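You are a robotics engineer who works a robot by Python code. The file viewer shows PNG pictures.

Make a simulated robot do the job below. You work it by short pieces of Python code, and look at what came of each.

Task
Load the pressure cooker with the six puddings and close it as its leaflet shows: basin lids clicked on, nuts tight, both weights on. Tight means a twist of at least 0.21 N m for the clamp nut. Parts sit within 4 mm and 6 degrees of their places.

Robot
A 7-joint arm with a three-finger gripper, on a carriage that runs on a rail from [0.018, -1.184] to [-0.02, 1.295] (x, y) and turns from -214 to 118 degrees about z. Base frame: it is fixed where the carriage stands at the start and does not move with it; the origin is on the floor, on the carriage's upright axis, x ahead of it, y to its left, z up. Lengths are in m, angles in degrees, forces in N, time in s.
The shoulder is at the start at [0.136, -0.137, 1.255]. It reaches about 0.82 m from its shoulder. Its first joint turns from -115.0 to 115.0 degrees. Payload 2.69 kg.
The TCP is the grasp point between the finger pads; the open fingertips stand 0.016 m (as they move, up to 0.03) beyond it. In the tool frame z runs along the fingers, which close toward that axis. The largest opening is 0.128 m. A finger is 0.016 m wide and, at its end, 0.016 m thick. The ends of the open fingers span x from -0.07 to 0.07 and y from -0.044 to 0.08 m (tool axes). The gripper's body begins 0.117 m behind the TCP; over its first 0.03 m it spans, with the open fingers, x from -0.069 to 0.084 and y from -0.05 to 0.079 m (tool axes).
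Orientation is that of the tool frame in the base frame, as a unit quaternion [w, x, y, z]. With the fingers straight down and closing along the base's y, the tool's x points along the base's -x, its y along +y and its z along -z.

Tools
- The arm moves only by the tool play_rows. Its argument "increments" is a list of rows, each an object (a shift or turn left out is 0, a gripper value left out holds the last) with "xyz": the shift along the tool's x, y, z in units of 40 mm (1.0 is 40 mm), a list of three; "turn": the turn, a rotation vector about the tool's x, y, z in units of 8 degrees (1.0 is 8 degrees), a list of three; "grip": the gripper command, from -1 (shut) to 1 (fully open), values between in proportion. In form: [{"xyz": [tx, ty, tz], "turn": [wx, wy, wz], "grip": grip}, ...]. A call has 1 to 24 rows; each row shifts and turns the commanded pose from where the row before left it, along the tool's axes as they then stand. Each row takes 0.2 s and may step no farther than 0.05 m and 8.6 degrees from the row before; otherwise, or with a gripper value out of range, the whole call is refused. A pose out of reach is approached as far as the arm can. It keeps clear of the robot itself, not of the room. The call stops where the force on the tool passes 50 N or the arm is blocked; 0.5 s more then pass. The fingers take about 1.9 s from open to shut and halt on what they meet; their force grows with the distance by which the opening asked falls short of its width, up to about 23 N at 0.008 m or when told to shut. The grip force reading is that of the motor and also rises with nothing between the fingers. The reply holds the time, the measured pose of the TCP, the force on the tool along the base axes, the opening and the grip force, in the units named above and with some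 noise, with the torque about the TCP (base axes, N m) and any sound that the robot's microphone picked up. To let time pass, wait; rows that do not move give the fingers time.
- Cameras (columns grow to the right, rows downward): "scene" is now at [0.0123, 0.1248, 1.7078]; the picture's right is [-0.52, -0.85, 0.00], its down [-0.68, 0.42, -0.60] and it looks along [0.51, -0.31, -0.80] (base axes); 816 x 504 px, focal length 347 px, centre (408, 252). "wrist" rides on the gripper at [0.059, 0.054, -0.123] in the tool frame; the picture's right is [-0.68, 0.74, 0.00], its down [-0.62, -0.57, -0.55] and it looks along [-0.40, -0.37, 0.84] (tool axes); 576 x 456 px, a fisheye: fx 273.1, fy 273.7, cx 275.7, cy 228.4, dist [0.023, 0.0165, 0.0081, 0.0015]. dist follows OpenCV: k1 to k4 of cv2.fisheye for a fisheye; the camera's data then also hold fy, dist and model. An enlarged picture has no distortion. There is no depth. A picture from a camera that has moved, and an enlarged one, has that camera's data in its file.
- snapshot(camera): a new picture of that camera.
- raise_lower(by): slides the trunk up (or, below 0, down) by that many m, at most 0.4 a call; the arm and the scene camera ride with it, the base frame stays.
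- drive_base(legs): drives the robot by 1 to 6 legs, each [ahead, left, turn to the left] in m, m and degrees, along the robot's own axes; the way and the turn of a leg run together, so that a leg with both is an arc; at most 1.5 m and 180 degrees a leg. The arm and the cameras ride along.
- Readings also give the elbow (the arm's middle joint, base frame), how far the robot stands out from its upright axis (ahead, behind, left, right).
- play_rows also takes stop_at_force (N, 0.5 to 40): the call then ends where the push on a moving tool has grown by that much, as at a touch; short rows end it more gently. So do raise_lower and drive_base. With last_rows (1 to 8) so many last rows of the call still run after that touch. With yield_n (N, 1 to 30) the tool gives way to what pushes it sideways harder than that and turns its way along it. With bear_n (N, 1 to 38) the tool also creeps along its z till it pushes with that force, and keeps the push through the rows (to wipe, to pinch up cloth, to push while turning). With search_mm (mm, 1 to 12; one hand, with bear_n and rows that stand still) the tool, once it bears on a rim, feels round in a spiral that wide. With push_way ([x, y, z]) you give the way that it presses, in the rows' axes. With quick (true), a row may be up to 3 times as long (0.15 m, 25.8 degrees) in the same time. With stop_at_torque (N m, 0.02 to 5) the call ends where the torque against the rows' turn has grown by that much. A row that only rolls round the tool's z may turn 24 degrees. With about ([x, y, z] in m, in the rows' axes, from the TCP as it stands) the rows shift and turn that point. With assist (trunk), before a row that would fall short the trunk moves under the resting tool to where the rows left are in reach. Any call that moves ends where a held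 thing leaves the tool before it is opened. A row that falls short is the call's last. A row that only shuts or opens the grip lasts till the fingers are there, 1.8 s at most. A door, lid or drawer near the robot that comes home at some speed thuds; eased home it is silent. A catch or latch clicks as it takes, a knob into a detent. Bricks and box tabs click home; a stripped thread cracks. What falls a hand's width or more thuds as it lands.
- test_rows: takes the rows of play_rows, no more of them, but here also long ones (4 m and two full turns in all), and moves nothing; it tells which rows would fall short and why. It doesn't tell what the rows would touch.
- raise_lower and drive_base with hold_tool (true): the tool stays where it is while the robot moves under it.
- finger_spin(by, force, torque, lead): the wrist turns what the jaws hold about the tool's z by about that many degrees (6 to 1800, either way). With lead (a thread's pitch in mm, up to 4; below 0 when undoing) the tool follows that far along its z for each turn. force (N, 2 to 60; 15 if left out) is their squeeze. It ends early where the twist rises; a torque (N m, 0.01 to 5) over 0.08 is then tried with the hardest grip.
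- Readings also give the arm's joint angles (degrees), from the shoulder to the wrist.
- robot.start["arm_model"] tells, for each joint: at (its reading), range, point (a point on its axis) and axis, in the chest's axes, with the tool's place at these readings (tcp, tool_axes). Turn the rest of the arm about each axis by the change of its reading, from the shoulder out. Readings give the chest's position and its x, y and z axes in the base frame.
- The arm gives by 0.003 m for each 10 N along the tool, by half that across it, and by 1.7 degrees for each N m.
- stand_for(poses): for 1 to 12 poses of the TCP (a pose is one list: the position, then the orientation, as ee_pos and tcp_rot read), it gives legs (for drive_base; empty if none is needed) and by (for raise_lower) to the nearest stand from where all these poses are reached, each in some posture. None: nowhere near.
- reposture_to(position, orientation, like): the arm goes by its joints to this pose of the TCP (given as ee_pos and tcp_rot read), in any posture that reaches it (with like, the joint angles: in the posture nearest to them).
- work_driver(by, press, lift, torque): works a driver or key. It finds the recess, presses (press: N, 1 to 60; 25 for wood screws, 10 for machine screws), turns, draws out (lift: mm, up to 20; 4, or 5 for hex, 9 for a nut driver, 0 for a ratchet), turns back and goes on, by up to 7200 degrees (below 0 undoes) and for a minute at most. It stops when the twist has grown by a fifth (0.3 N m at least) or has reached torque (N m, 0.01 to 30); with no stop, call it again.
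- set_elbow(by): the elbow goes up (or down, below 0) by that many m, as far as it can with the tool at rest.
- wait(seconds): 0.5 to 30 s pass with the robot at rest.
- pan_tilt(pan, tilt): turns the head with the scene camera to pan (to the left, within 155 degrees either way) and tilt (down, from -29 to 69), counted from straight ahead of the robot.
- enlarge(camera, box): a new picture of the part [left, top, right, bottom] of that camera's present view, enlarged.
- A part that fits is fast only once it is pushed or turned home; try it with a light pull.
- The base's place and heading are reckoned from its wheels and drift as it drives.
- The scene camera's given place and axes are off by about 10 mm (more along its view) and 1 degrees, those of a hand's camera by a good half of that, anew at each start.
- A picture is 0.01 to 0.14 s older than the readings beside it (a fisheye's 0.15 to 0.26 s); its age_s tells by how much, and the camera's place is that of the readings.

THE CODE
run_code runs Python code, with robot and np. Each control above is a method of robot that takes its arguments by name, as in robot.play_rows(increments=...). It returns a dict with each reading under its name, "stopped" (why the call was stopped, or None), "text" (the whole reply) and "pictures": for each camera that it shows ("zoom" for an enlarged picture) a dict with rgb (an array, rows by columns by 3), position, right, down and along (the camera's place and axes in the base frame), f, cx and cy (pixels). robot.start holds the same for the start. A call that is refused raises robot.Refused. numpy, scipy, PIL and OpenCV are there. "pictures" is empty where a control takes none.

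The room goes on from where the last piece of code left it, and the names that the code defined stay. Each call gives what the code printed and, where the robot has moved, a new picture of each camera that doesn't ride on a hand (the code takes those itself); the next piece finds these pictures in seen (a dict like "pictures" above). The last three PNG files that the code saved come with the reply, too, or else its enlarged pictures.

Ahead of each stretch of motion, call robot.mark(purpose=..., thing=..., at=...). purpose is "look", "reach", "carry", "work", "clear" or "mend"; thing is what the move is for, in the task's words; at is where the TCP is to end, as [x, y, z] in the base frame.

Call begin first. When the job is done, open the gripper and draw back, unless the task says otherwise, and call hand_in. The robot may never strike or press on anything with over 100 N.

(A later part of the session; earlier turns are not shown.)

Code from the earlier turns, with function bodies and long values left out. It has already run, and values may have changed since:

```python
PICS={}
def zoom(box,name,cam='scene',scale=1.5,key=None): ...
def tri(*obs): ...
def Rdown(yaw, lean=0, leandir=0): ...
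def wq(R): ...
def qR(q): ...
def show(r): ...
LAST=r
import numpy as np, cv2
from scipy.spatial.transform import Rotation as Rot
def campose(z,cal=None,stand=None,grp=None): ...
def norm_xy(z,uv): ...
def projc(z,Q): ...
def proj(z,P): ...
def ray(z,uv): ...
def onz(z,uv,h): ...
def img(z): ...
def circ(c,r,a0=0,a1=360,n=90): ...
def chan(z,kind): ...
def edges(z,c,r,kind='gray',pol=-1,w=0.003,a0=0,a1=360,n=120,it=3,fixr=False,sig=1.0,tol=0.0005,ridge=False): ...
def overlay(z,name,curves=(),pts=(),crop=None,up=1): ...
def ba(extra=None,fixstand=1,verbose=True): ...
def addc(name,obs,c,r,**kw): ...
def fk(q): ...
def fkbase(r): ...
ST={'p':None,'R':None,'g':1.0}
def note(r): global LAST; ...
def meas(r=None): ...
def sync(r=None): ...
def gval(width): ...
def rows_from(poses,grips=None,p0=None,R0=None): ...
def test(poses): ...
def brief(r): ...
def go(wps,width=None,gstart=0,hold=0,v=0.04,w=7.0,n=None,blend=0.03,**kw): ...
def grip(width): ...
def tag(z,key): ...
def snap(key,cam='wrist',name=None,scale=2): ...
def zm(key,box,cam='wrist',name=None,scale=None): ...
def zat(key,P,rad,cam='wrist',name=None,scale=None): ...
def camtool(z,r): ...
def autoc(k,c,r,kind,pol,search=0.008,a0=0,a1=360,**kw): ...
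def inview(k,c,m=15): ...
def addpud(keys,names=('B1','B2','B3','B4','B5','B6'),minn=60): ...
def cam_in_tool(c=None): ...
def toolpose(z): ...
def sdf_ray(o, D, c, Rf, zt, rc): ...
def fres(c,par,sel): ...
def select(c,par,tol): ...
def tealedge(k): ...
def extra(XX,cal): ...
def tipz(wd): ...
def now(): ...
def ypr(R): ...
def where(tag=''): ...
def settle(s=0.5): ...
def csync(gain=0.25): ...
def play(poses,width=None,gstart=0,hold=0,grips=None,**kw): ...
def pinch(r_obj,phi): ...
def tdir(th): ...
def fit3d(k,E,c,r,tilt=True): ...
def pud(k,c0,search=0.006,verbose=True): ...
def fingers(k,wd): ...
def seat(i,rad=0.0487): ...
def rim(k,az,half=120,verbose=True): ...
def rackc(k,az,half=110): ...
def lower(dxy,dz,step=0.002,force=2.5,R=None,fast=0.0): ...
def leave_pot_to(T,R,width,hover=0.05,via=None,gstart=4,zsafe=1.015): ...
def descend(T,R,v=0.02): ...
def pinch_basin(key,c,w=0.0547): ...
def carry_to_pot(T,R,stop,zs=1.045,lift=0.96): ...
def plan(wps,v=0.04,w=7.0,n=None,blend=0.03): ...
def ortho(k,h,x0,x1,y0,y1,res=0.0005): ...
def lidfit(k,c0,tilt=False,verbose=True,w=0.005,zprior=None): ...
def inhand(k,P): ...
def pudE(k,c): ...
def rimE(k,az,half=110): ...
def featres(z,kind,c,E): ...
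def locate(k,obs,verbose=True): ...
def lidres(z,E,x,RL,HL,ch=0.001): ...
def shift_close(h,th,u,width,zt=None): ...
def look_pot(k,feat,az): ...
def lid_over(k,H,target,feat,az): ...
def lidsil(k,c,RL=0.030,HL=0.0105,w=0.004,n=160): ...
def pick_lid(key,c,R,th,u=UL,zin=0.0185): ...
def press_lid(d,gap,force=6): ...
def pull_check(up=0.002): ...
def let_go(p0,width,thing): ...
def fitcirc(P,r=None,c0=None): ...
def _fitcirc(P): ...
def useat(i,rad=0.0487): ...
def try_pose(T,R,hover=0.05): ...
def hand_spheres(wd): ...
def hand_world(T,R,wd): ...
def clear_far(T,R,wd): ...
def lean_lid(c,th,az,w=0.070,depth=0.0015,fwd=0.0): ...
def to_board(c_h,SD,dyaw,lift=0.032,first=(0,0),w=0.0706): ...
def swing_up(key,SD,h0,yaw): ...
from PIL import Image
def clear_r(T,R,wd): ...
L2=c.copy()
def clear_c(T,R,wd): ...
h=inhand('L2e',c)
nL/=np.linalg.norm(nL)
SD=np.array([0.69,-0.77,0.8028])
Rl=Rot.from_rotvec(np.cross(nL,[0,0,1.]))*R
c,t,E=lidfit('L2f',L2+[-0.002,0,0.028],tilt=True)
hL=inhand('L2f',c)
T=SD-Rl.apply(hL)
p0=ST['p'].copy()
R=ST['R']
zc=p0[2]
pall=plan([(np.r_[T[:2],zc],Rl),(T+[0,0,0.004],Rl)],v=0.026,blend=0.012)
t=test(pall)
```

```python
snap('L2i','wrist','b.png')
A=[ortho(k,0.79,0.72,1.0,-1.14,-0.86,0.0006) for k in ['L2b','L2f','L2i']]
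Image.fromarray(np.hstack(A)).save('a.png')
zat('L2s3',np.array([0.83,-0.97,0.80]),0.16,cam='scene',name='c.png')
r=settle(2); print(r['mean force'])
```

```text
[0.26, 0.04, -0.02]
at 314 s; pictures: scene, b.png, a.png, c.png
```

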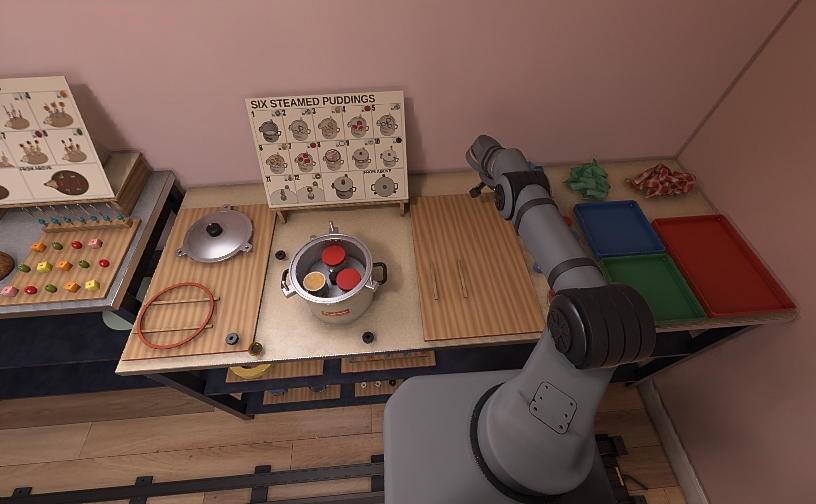

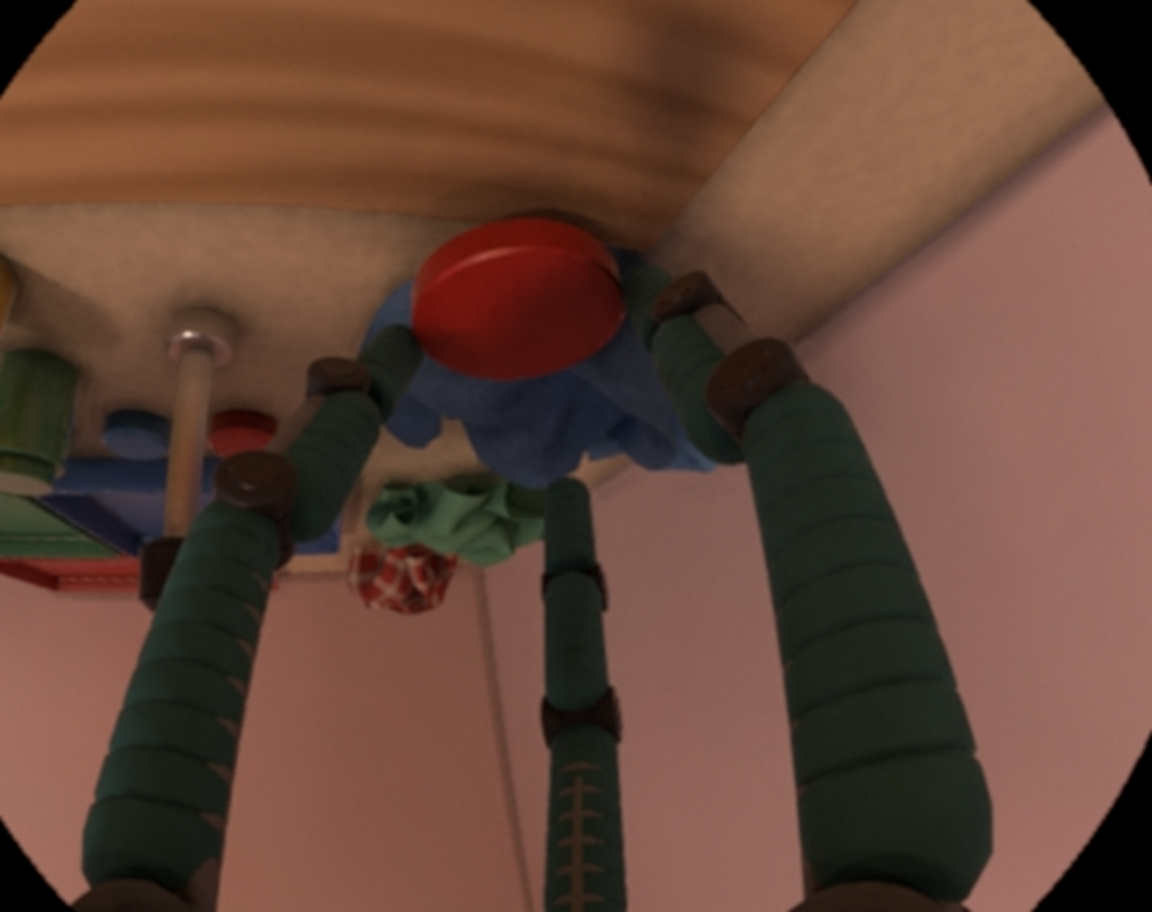

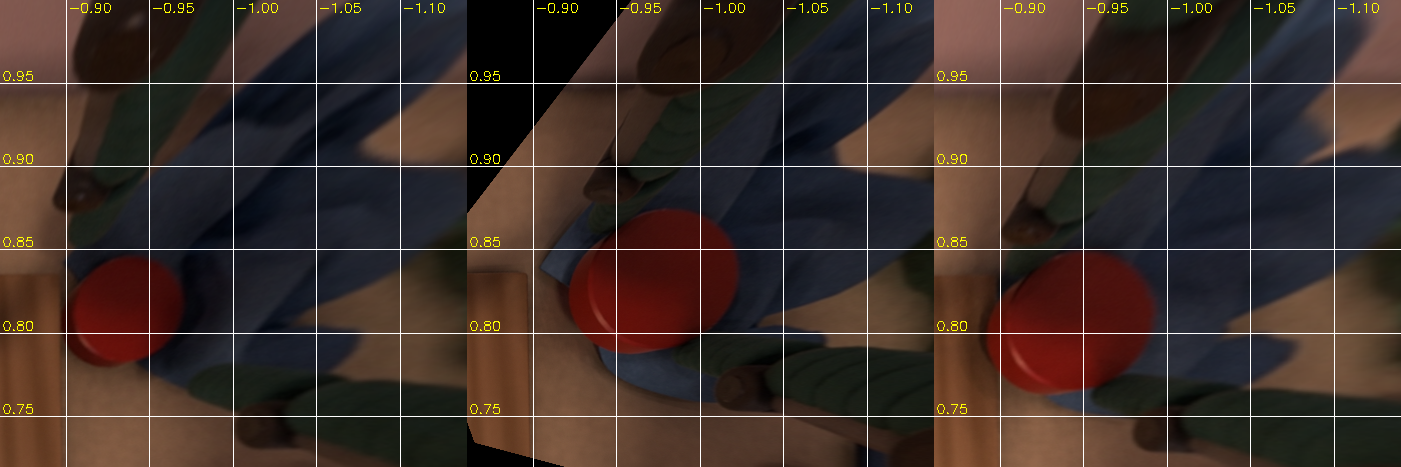

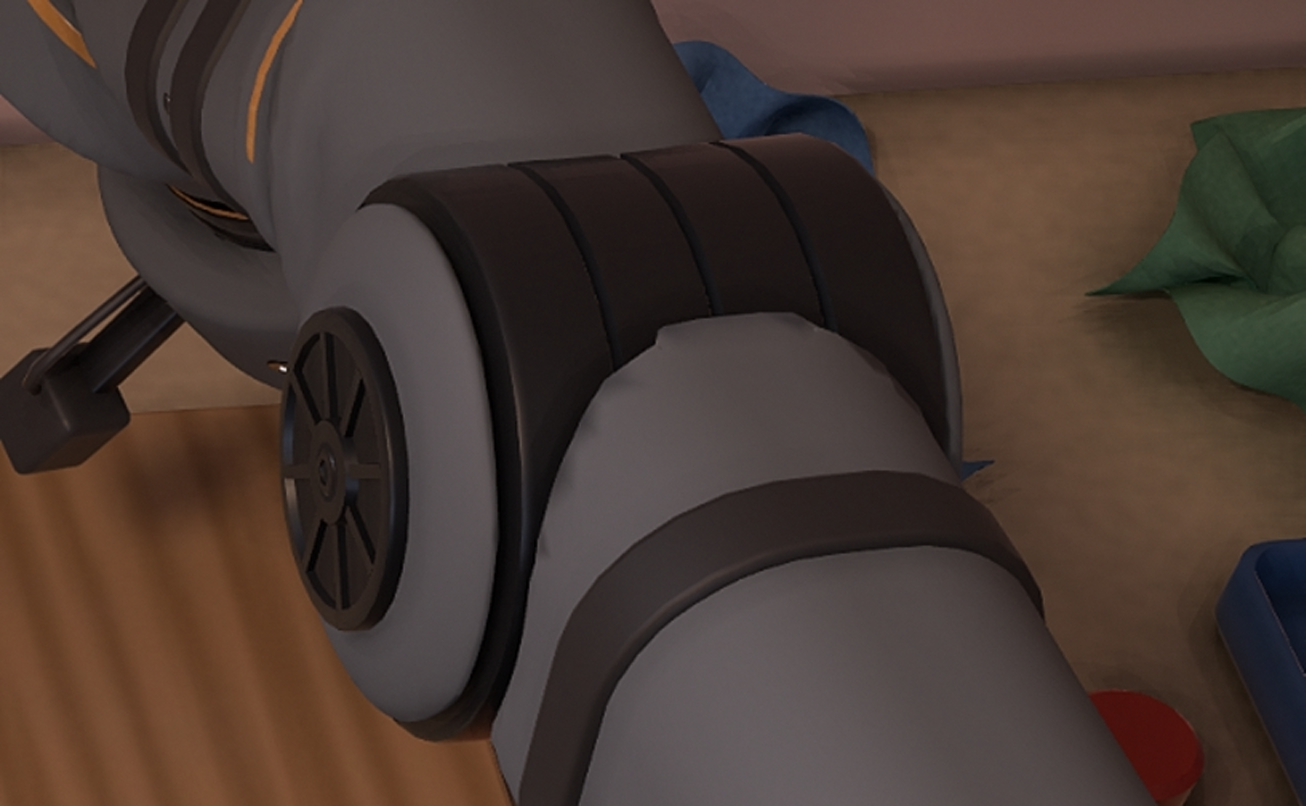

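```python
csync(); p0=ST['p'].copy(); R=ST['R']
SD1=np.array([0.786,-0.880,0.8028]); T=SD1-Rl.apply(hL)
robot.mark(purpose='mend',thing='last basin lid, caught with the blue cloth',at=T.tolist())
p=plan([(np.r_[T[:2],p0[2]-0.004],Rl),(T+[0,0,0.007],Rl)],v=0.012,blend=0.006); t=test(p); print(len(p),t); assert t.startswith('every')
play(p); settle()
zat('L2j',SD1,0.08,name='a.png'); c,t,E=lidfit('L2j',SD1+[0,0,0.007],tilt=True); print(inhand('L2j',c),hL)
csync(); r=lower((0,0),c[2]-0.8028+0.001,step=0.002,force=2.0); r=settle(); brief(r)
zat('L2k',SD1,0.08,name='b.png'); c,t,E=lidfit('L2k',SD1+[0,0,0.002],tilt=True); print(inhand('L2k',c),hL)
```

```text
4 every row is in reach
t 315.0 p [ 0.789  -0.8845  0.8403] err [ 1.3 -0.8  0.2] [-0.1  -0.2  -0.15] F [-1.5, 0.3, -0.6] T [-0.01, 0.0, 0.02] w 0.07 gf 13.3 q [39, -44, 91, 28, -56, 58, 41] chest z 1.1945 ["joints allow a turn about the tool's z of: [140.0, -230.0]"]
L2j lid [ 0.7859 -0.8794  0.8083] tilt [-1.1 -0.3] 154 med 0.151
[0.0178 0.0104 0.0235] [0.0178 0.0105 0.0226]
t 316.6 p [ 0.789  -0.8845  0.8344] err [ 1.8 -2.   1.6] [-0.06 -0.16 -0.09] F [0.0, -1.0, 0.8] T [0.02, 0.03, -0.03] w 0.07 gf 13.6 q [38, -43, 92, 28, -57, 58, 41] chest z 1.1945 ["joints allow a turn about the tool's z of: [140.0, -230.0]"]
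t 317.2 p [ 0.789  -0.8844  0.8343] err [ 1.8 -1.9  1.5] [-0.16 -0.   -0.03] F [0.6, 0.6, 1.1] T [-0.06, 0.05, 0.01] w 0.07 gf 13.2 q [38, -43, 92, 28, -57, 58, 41] chest z 1.1945 ['mean force: [0.08, -0.25, 1.66]']
L2k lid [ 0.7862 -0.8802  0.803 ] tilt [-1.  -0.4] 154 med 0.088
[0.0177 0.0103 0.0235] [0.0178 0.0105 0.0226]
at 317 s; pictures: scene, a.png, b.png
```

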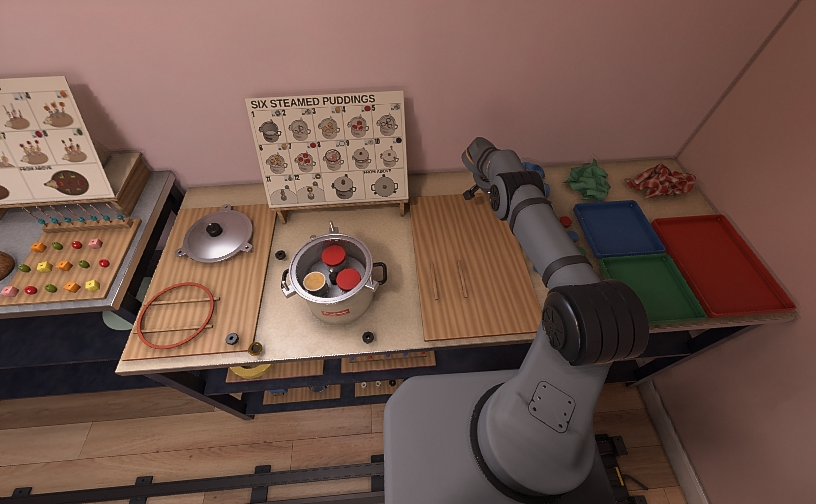

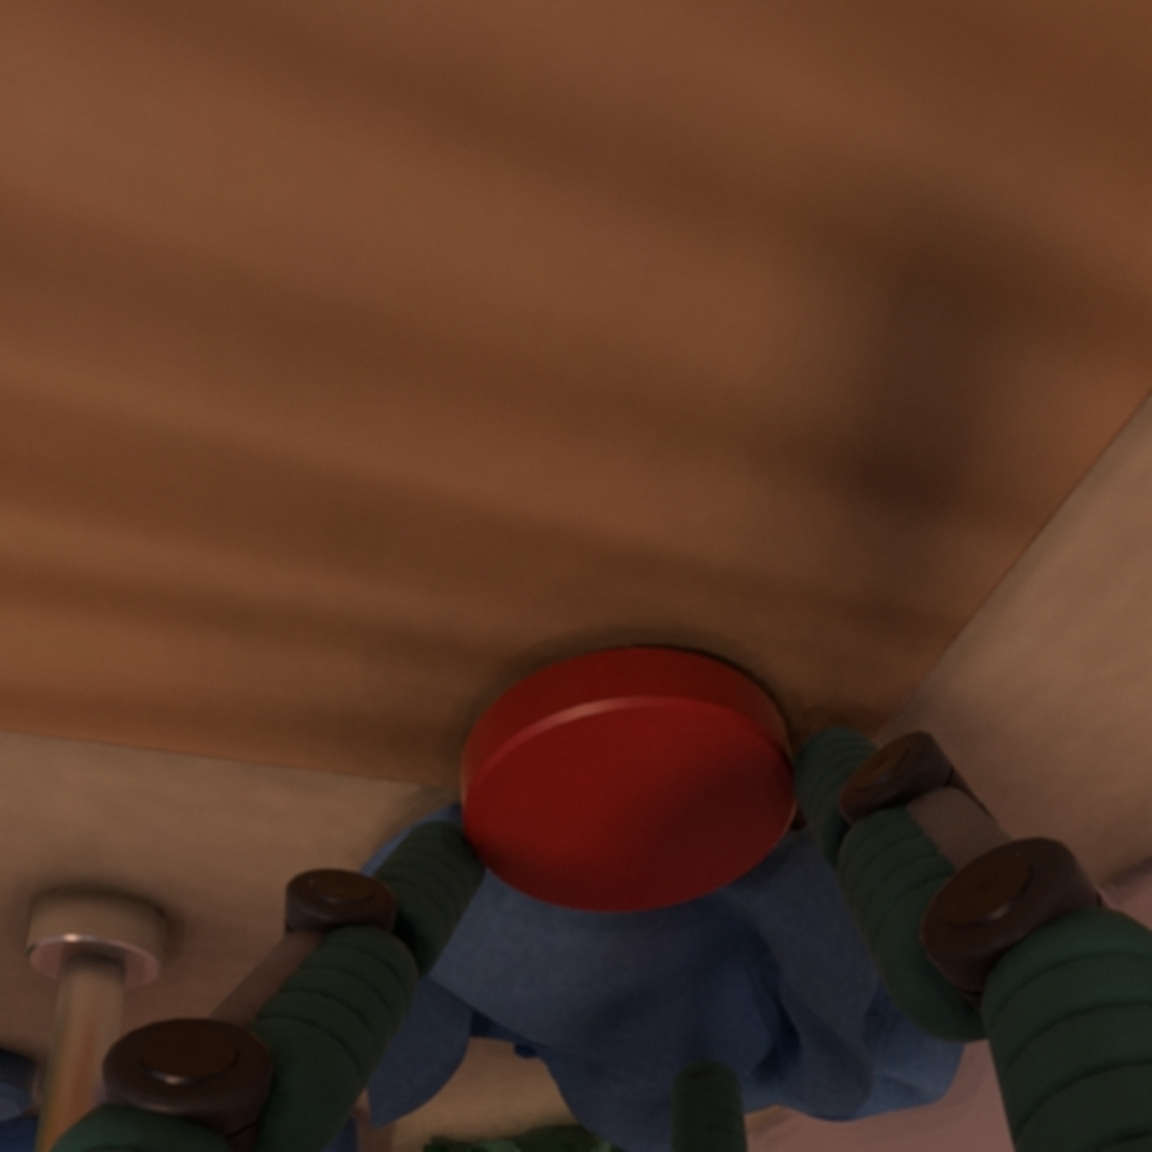

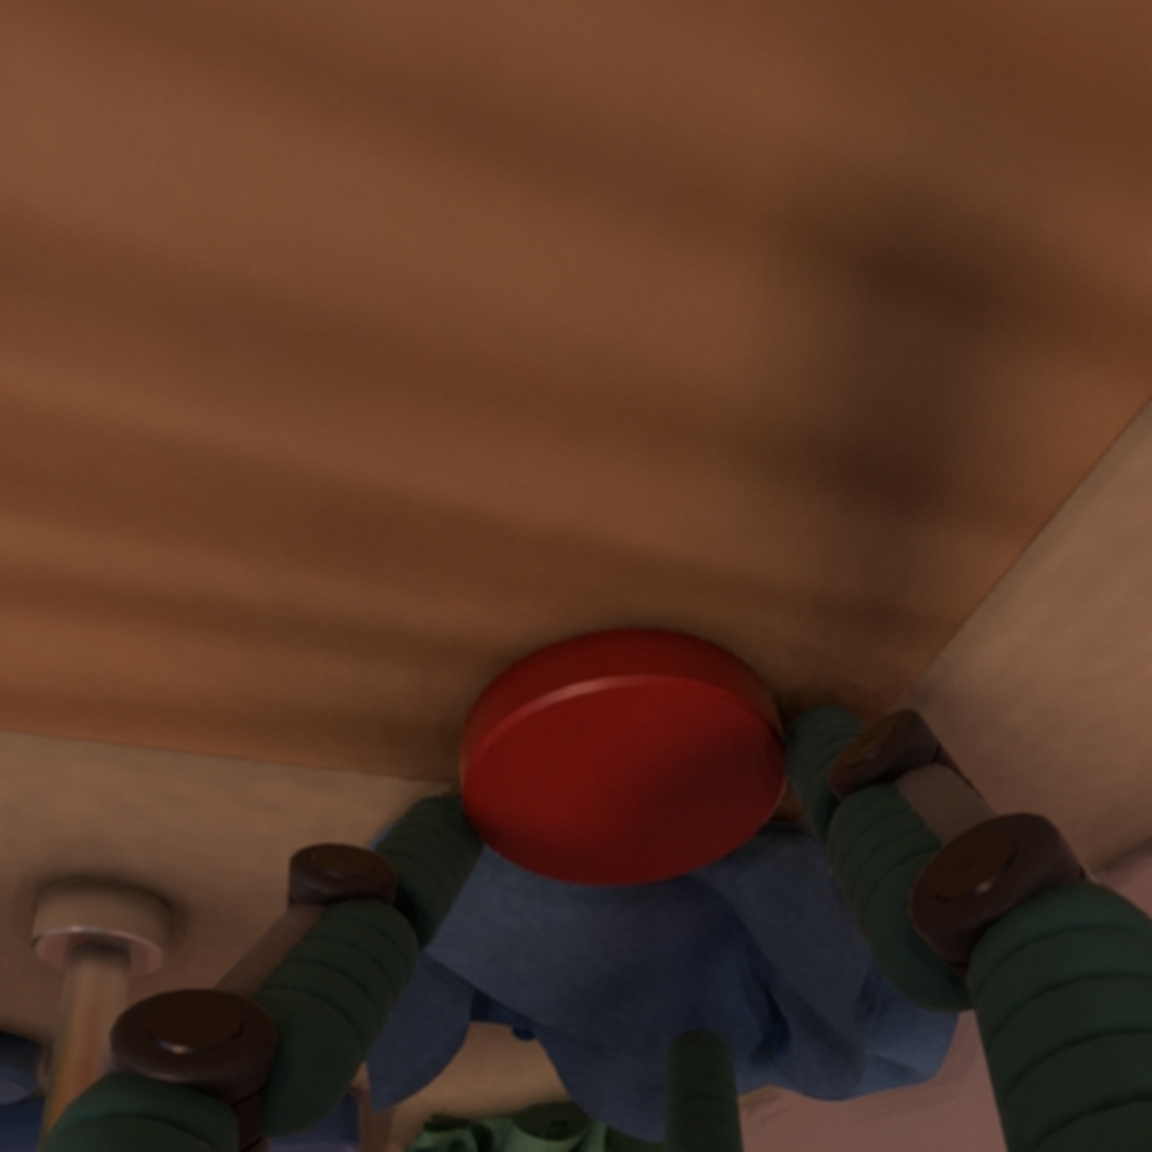

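```python
csync(); p0=ST['p'].copy(); R=ST['R']; ST['g']=gval(0.088)
play([(p0+[0,0,0.0005],R),(p0+[0,0,0.0015],R),(p0+[0,0,0.002],R),(p0+[0,0,0.002],R)],grips=[gval(0.088),None,None,None]); settle(1.0)
zat('L2l',SD1+[0.005,-0.02,0],0.07,name='a.png'); c,t,E=lidfit('L2l',SD1,tilt=True); print(inhand('L2l',c),hL)
snap('L2m','wrist','b.png')
```

```text
t 318.5 p [ 0.7882 -0.8846  0.8347] err [ 0.7 -1.3 -1.3] [-0.12  0.03  0.02] F [0.3, 0.4, 0.8] T [0.01, 0.03, 0.0] w 0.0881 gf 0.0 q [38, -43, 92, 28, -57, 58, 41] chest z 1.1945 ["joints allow a turn about the tool's z of: [140.0, -230.0]"]
L2l lid [ 0.7855 -0.8802  0.8027] tilt [-0.5 -0. ] 155 med 0.085
[0.0183 0.0103 0.0246] [0.0178 0.0105 0.0226]
at 320 s; pictures: scene, a.png, b.png
```

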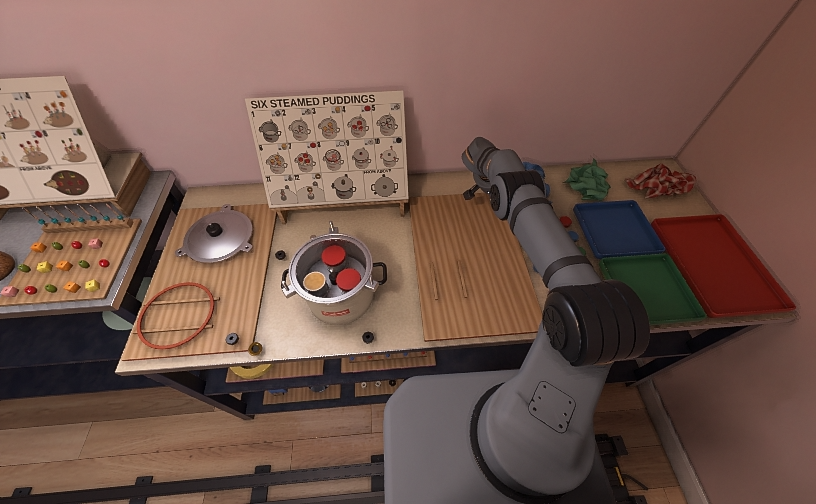

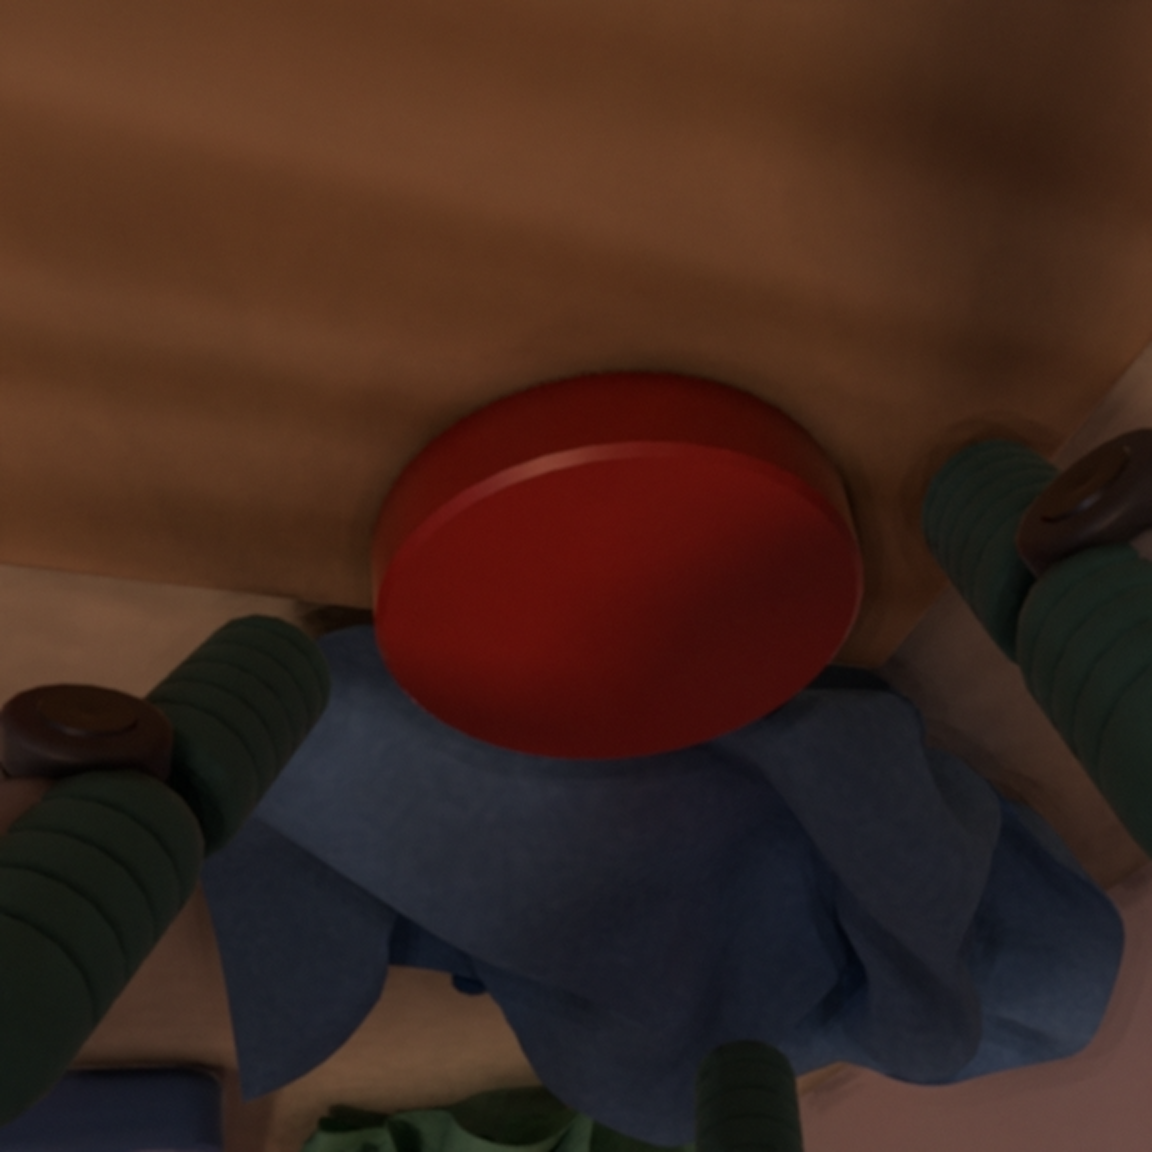

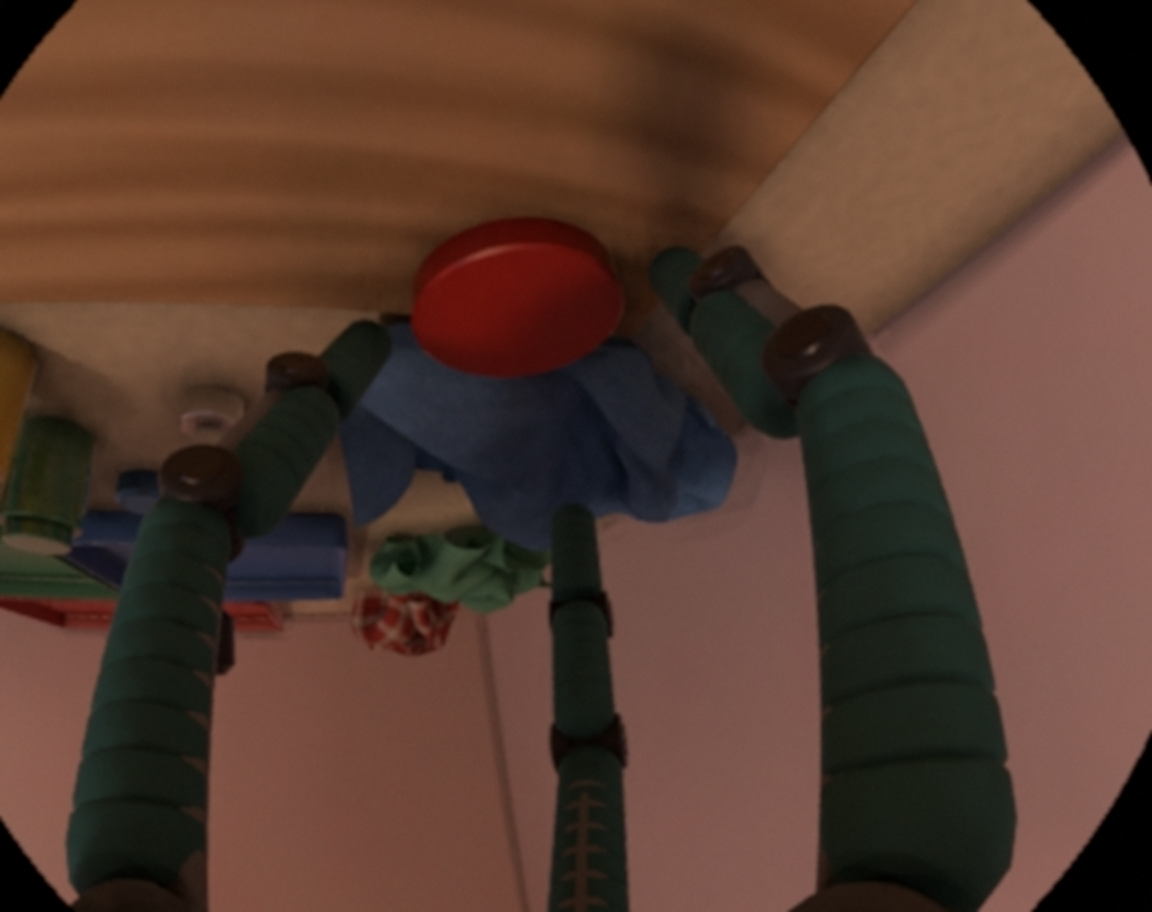

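```python
def warp(src,dst,plane_pt,nrm):
    z=PICS[dst]; I=img(dst); Hh,Ww=I.shape[:2]; uu,vv=np.meshgrid(np.arange(Ww),np.arange(Hh)); p,R=campose(z)
    D=norm_xy(z,np.stack([uu.ravel(),vv.ravel()],1).astype(float))@R.T
    P=p+D*(((plane_pt-p)@nrm)/(D@nrm))[:,None]
    uv=proj(src,P).astype(np.float32).reshape(Hh,Ww,2)
    return cv2.remap(img(src),uv[...,0],uv[...,1],cv2.INTER_LINEAR)
p,R=campose('L2l'); w_=warp('L2k','L2l',np.array([0.81,-0.94,0.80]),R[:,2]); I=img('L2l')
g=lambda a: np.clip(a.astype(float).mean(2)*3.0-40,0,255).astype(np.uint8)
Image.fromarray(np.stack([g(w_),g(I),g(I)],2)).save('a.png')
Image.fromarray(np.clip(I.astype(float)*2.6,0,255).astype(np.uint8)).save('b.png')
```

```text
at 320 s; pictures: a.png, b.png
```

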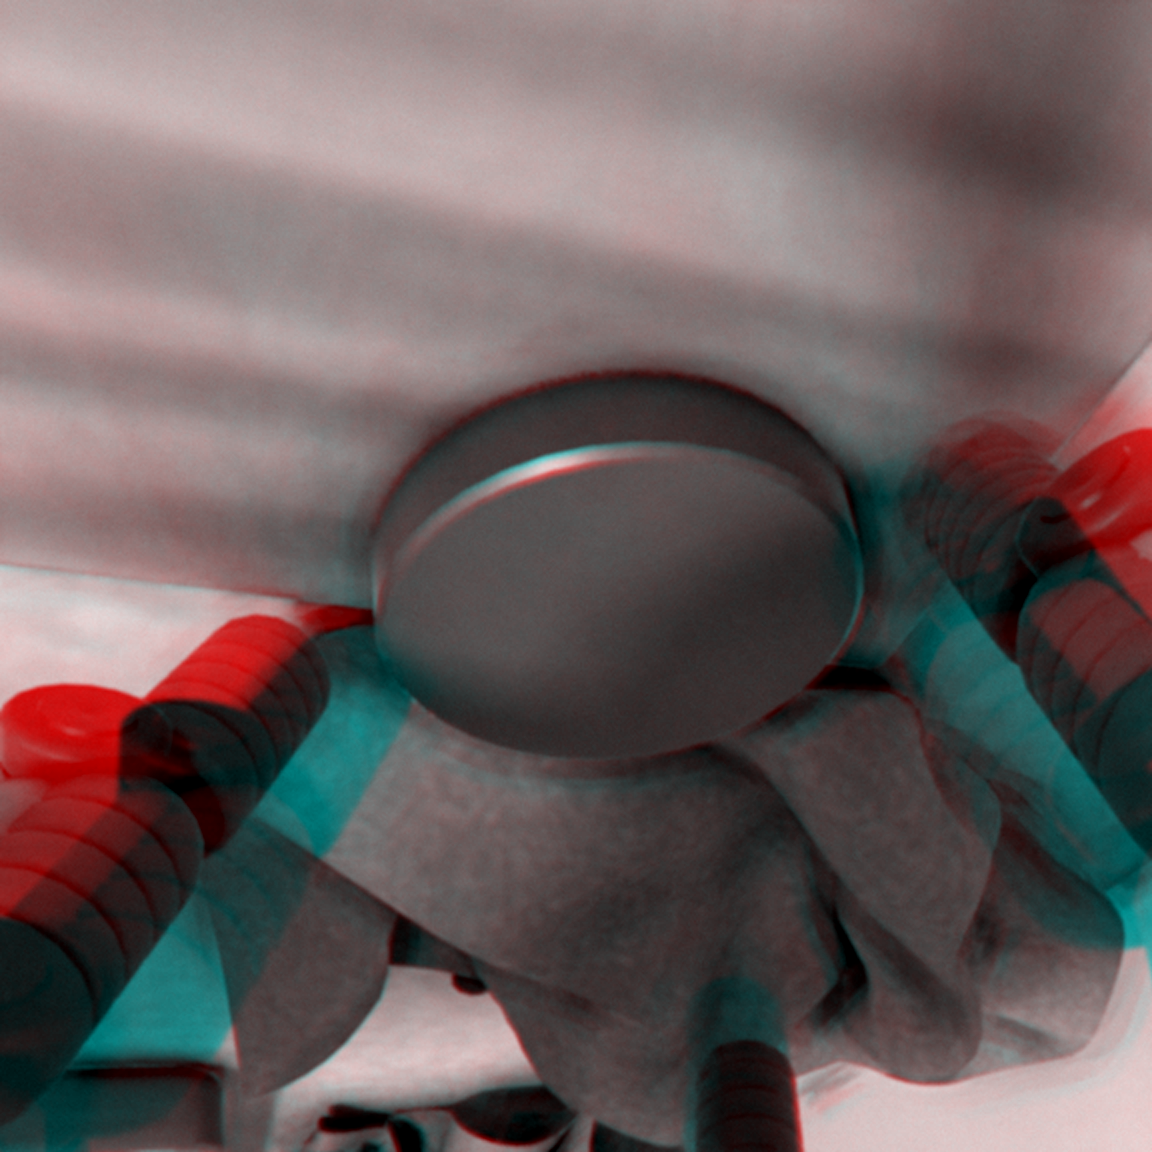

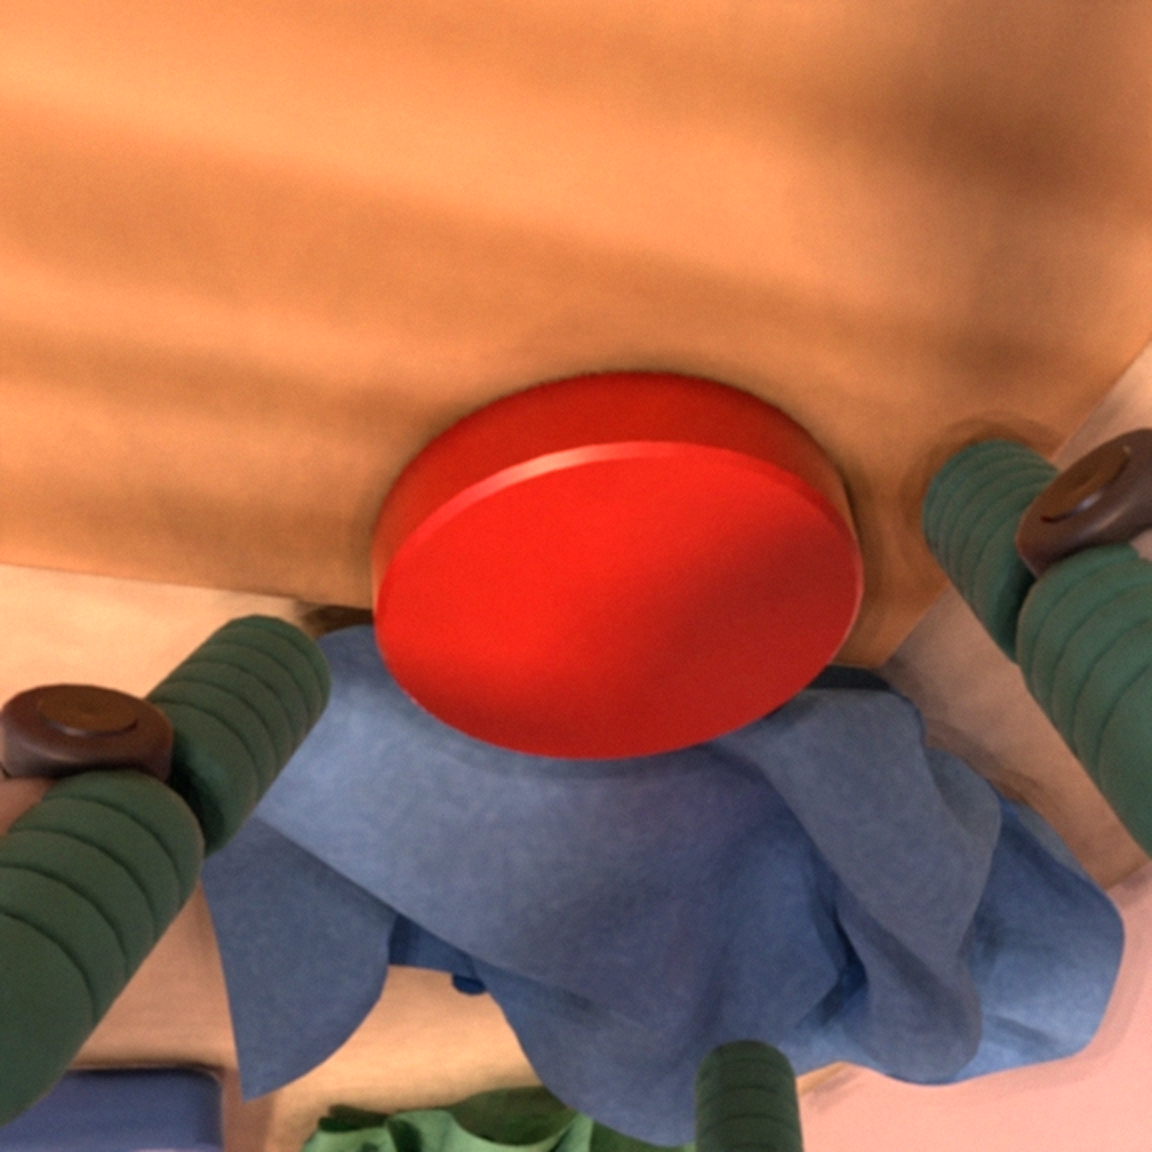

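```python
h=inhand('L2l',c); csync(); p0=ST['p'].copy(); R=ST['R']
d=R.apply(h-np.array([0.0178,0.0103,0.0232]))+0.0015*tdir(123); print(d*1000)
q=p0+d; ST['g']=gval(0.063)
play([(q,R)]*5,grips=[gval(0.063),None,None,None,None]); settle(); print('w',LAST['grip_width'],'gf',LAST['gripper_force'],LAST['mean force'])
assert LAST['gripper_force']>8
zat('L2n',SD1+[0.005,-0.02,0],0.07,name='a.png'); c,t,E=lidfit('L2n',SD1,tilt=True); hL=inhand('L2n',c); print(hL)
csync(); p0=ST['p'].copy(); R=ST['R']
robot.mark(purpose='mend',thing='last basin lid: wipe the cloth off at the board edge',at=(p0+[0,0.024,0]).tolist())
play([(p0+[0,0.004*i,-0.001],R) for i in range(0,7)],stop_at_force=12); r=settle(1.0); print(r['mean force'])
zat('L2o',SD1+[0.005,-0.01,0],0.07); c,t,E=lidfit('L2o',SD1+[0,0.024,0],tilt=True); print(inhand('L2o',c))
Image.fromarray(np.clip(img('L2o').astype(float)*2.2,0,255).astype(np.uint8)).save('b.png')
```

```text
[-0.7033  0.7687 -1.429 ]
t 320.8 p [ 0.7874 -0.8828  0.835 ] err [ 1.3 -0.7  1.5] [-0.04 -0.09  0.07] F [0.0, -0.3, 2.1] T [0.0, 0.01, 0.02] w 0.07 gf 18.2 q [39, -44, 92, 28, -57, 58, 41] chest z 1.1945 ['mean force: [0.14, -0.4, 0.76]', "joints allow a turn about the tool's z of: [140.0, -230.0]"]
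w 0.07 gf 17.3 [0.11, 0.07, 2.0]
Traceback (most recent call last):
  File "code122", line 6, in <module>
    zat('L2n',SD1+[0.005,-0.02,0],0.07,name='a.png'); c,t,E=lidfit('L2n',SD1,tilt=True); hL=inhand('L2n',c); print(hL)
    ~~~^^^^^^^^^^^^^^^^^^^^^^^^^^^^^^^^^^^^^^^^^^^^^
AttributeError: 'numpy.ndarray' object has no attribute 'fromarray'
at 321 s; pictures: scene, 792_zoom.png
```

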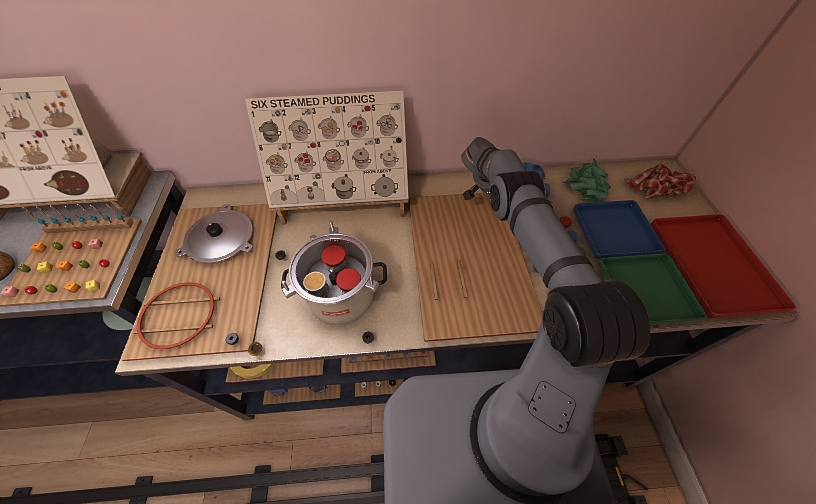

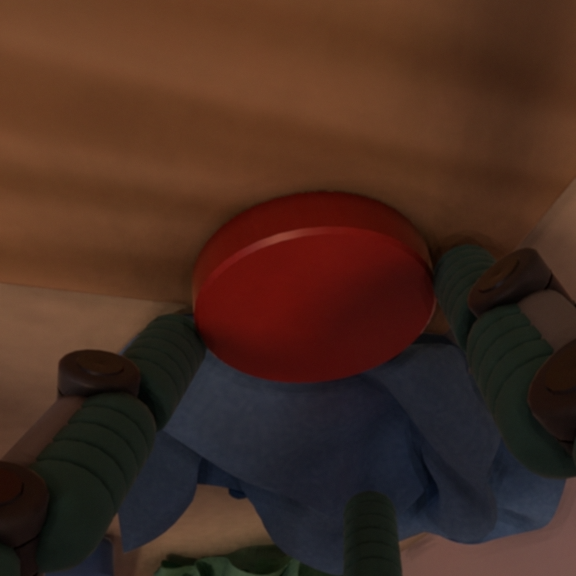

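```python
import PIL.Image; I=PIL.Image
zat('L2n',SD1+[0.005,-0.02,0],0.07); c,t,E=lidfit('L2n',SD1,tilt=True); hL=inhand('L2n',c); print(hL)
csync(); p0=ST['p'].copy(); R=ST['R']
robot.mark(purpose='mend',thing='last basin lid: wipe the cloth off at the board edge',at=(p0+[0,0.024,0]).tolist())
play([(p0+[0,0.004*i,-0.0003],R) for i in range(1,7)],stop_at_force=12); r=settle(1.0); print(r['mean force'])
zat('L2o',SD1+[0.005,-0.01,0],0.07); c,t,E=lidfit('L2o',SD1+[0,0.024,0],tilt=True); print(inhand('L2o',c))
Image.fromarray(np.clip(img('L2o').astype(float)*2.2,0,255).astype(np.uint8)).save('b.png')
```

```text
L2n lid [ 0.7871 -0.8812  0.8033] tilt [-0.4  0.2] 154 med 0.089
[0.0165 0.0095 0.0263]
t 322.9 p [ 0.7881 -0.8603  0.8353] err [ 1.2 -2.5 -0.1] [-0.12 -0.04  0.06] F [0.0, -0.5, 3.2] T [0.01, 0.02, -0.01] w 0.07 gf 18.6 q [37, -44, 92, 28, -57, 59, 43] chest z 1.1945 ["joints allow a turn about the tool's z of: [140.0, -230.0]"]
[-0.08, -0.78, 3.0]
L2o lid [ 0.7863 -0.8565  0.8025] tilt [-0.2  0.3] 138 med 0.064
[0.0164 0.0094 0.0263]
at 324 s; pictures: scene, b.png
```

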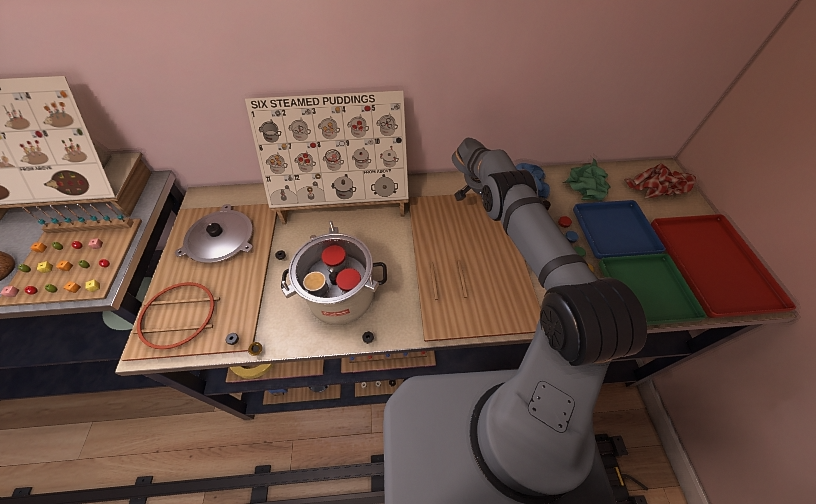

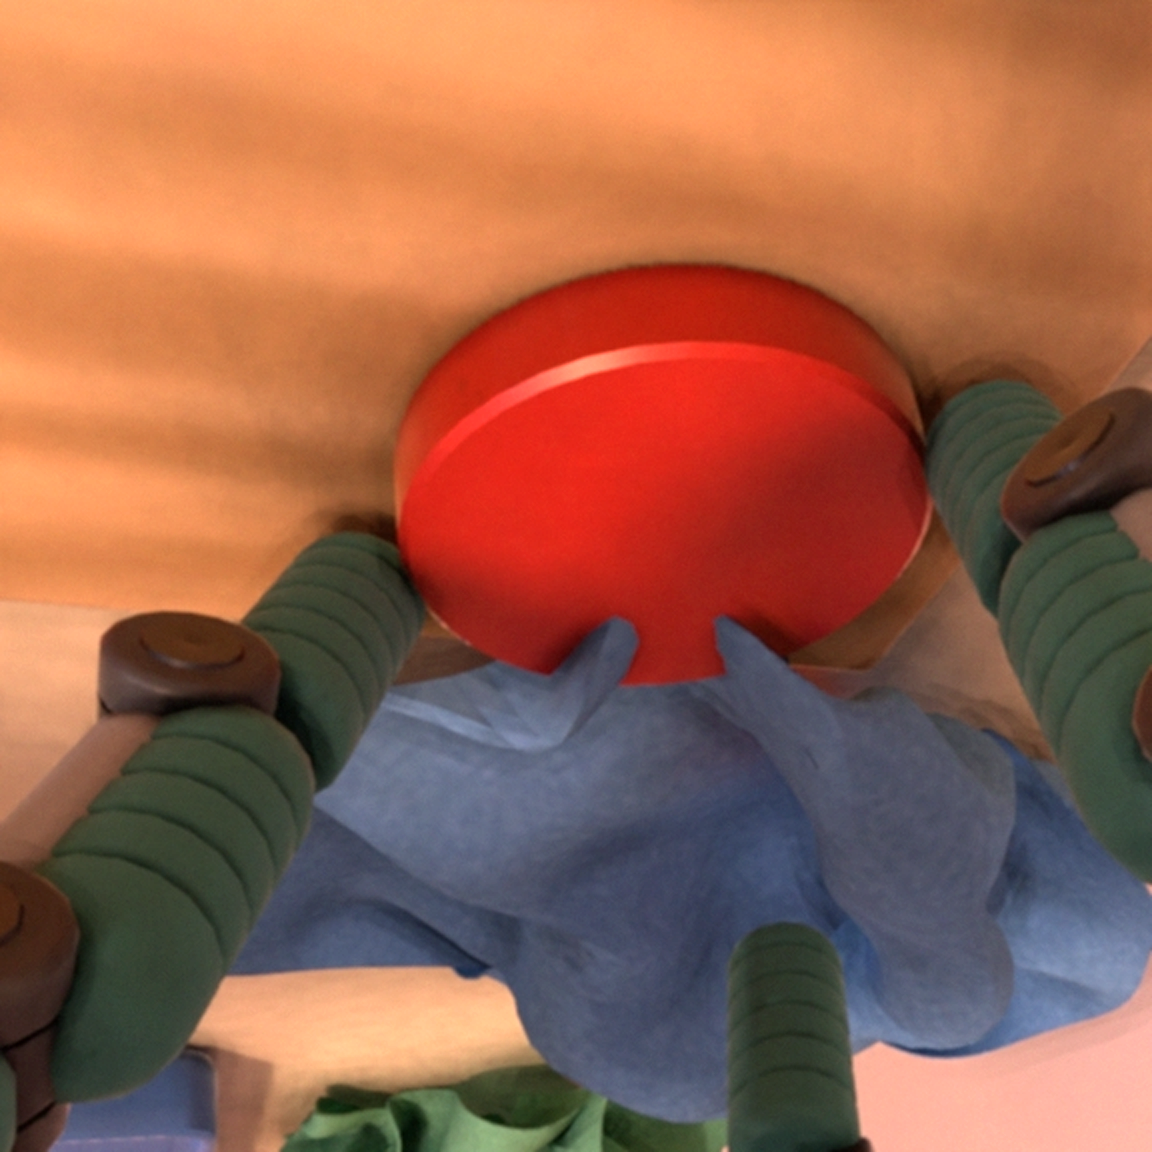

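```python
def bright(k,name,f=2.2): Image.fromarray(np.clip(img(k).astype(float)*f,0,255).astype(np.uint8)).save(name)
zat('L2p',c+[0.010,-0.026,0],0.035); bright('L2p','a.png')
csync(); p0=ST['p'].copy(); R=ST['R']
play([(p0+[-0.0005*i,0.004*i,0],R) for i in range(1,4)],stop_at_force=12); r=settle(1.0); print(r['mean force'])
zat('L2q',SD1+[0.005,0,0],0.07); c,t,E=lidfit('L2q',c+[-0.0015,0.012,0],tilt=True); print(inhand('L2q',c)); bright('L2q','b.png')
```

```text
t 324.9 p [ 0.7865 -0.8468  0.8348] err [ 1.9 -1.7 -0.1] [-0.23 -0.11  0.04] F [-0.7, -1.2, 2.5] T [0.01, -0.01, -0.03] w 0.07 gf 17.7 q [37, -46, 92, 28, -58, 60, 44] chest z 1.1945 ["joints allow a turn about the tool's z of: [140.0, -230.0]"]
[0.12, -1.07, 3.26]
L2q lid [ 0.7853 -0.8457  0.8032] tilt [-0.   0.2] 133 med 0.078
[0.0164 0.0095 0.026 ]
at 326 s; pictures: scene, a.png, b.png
```

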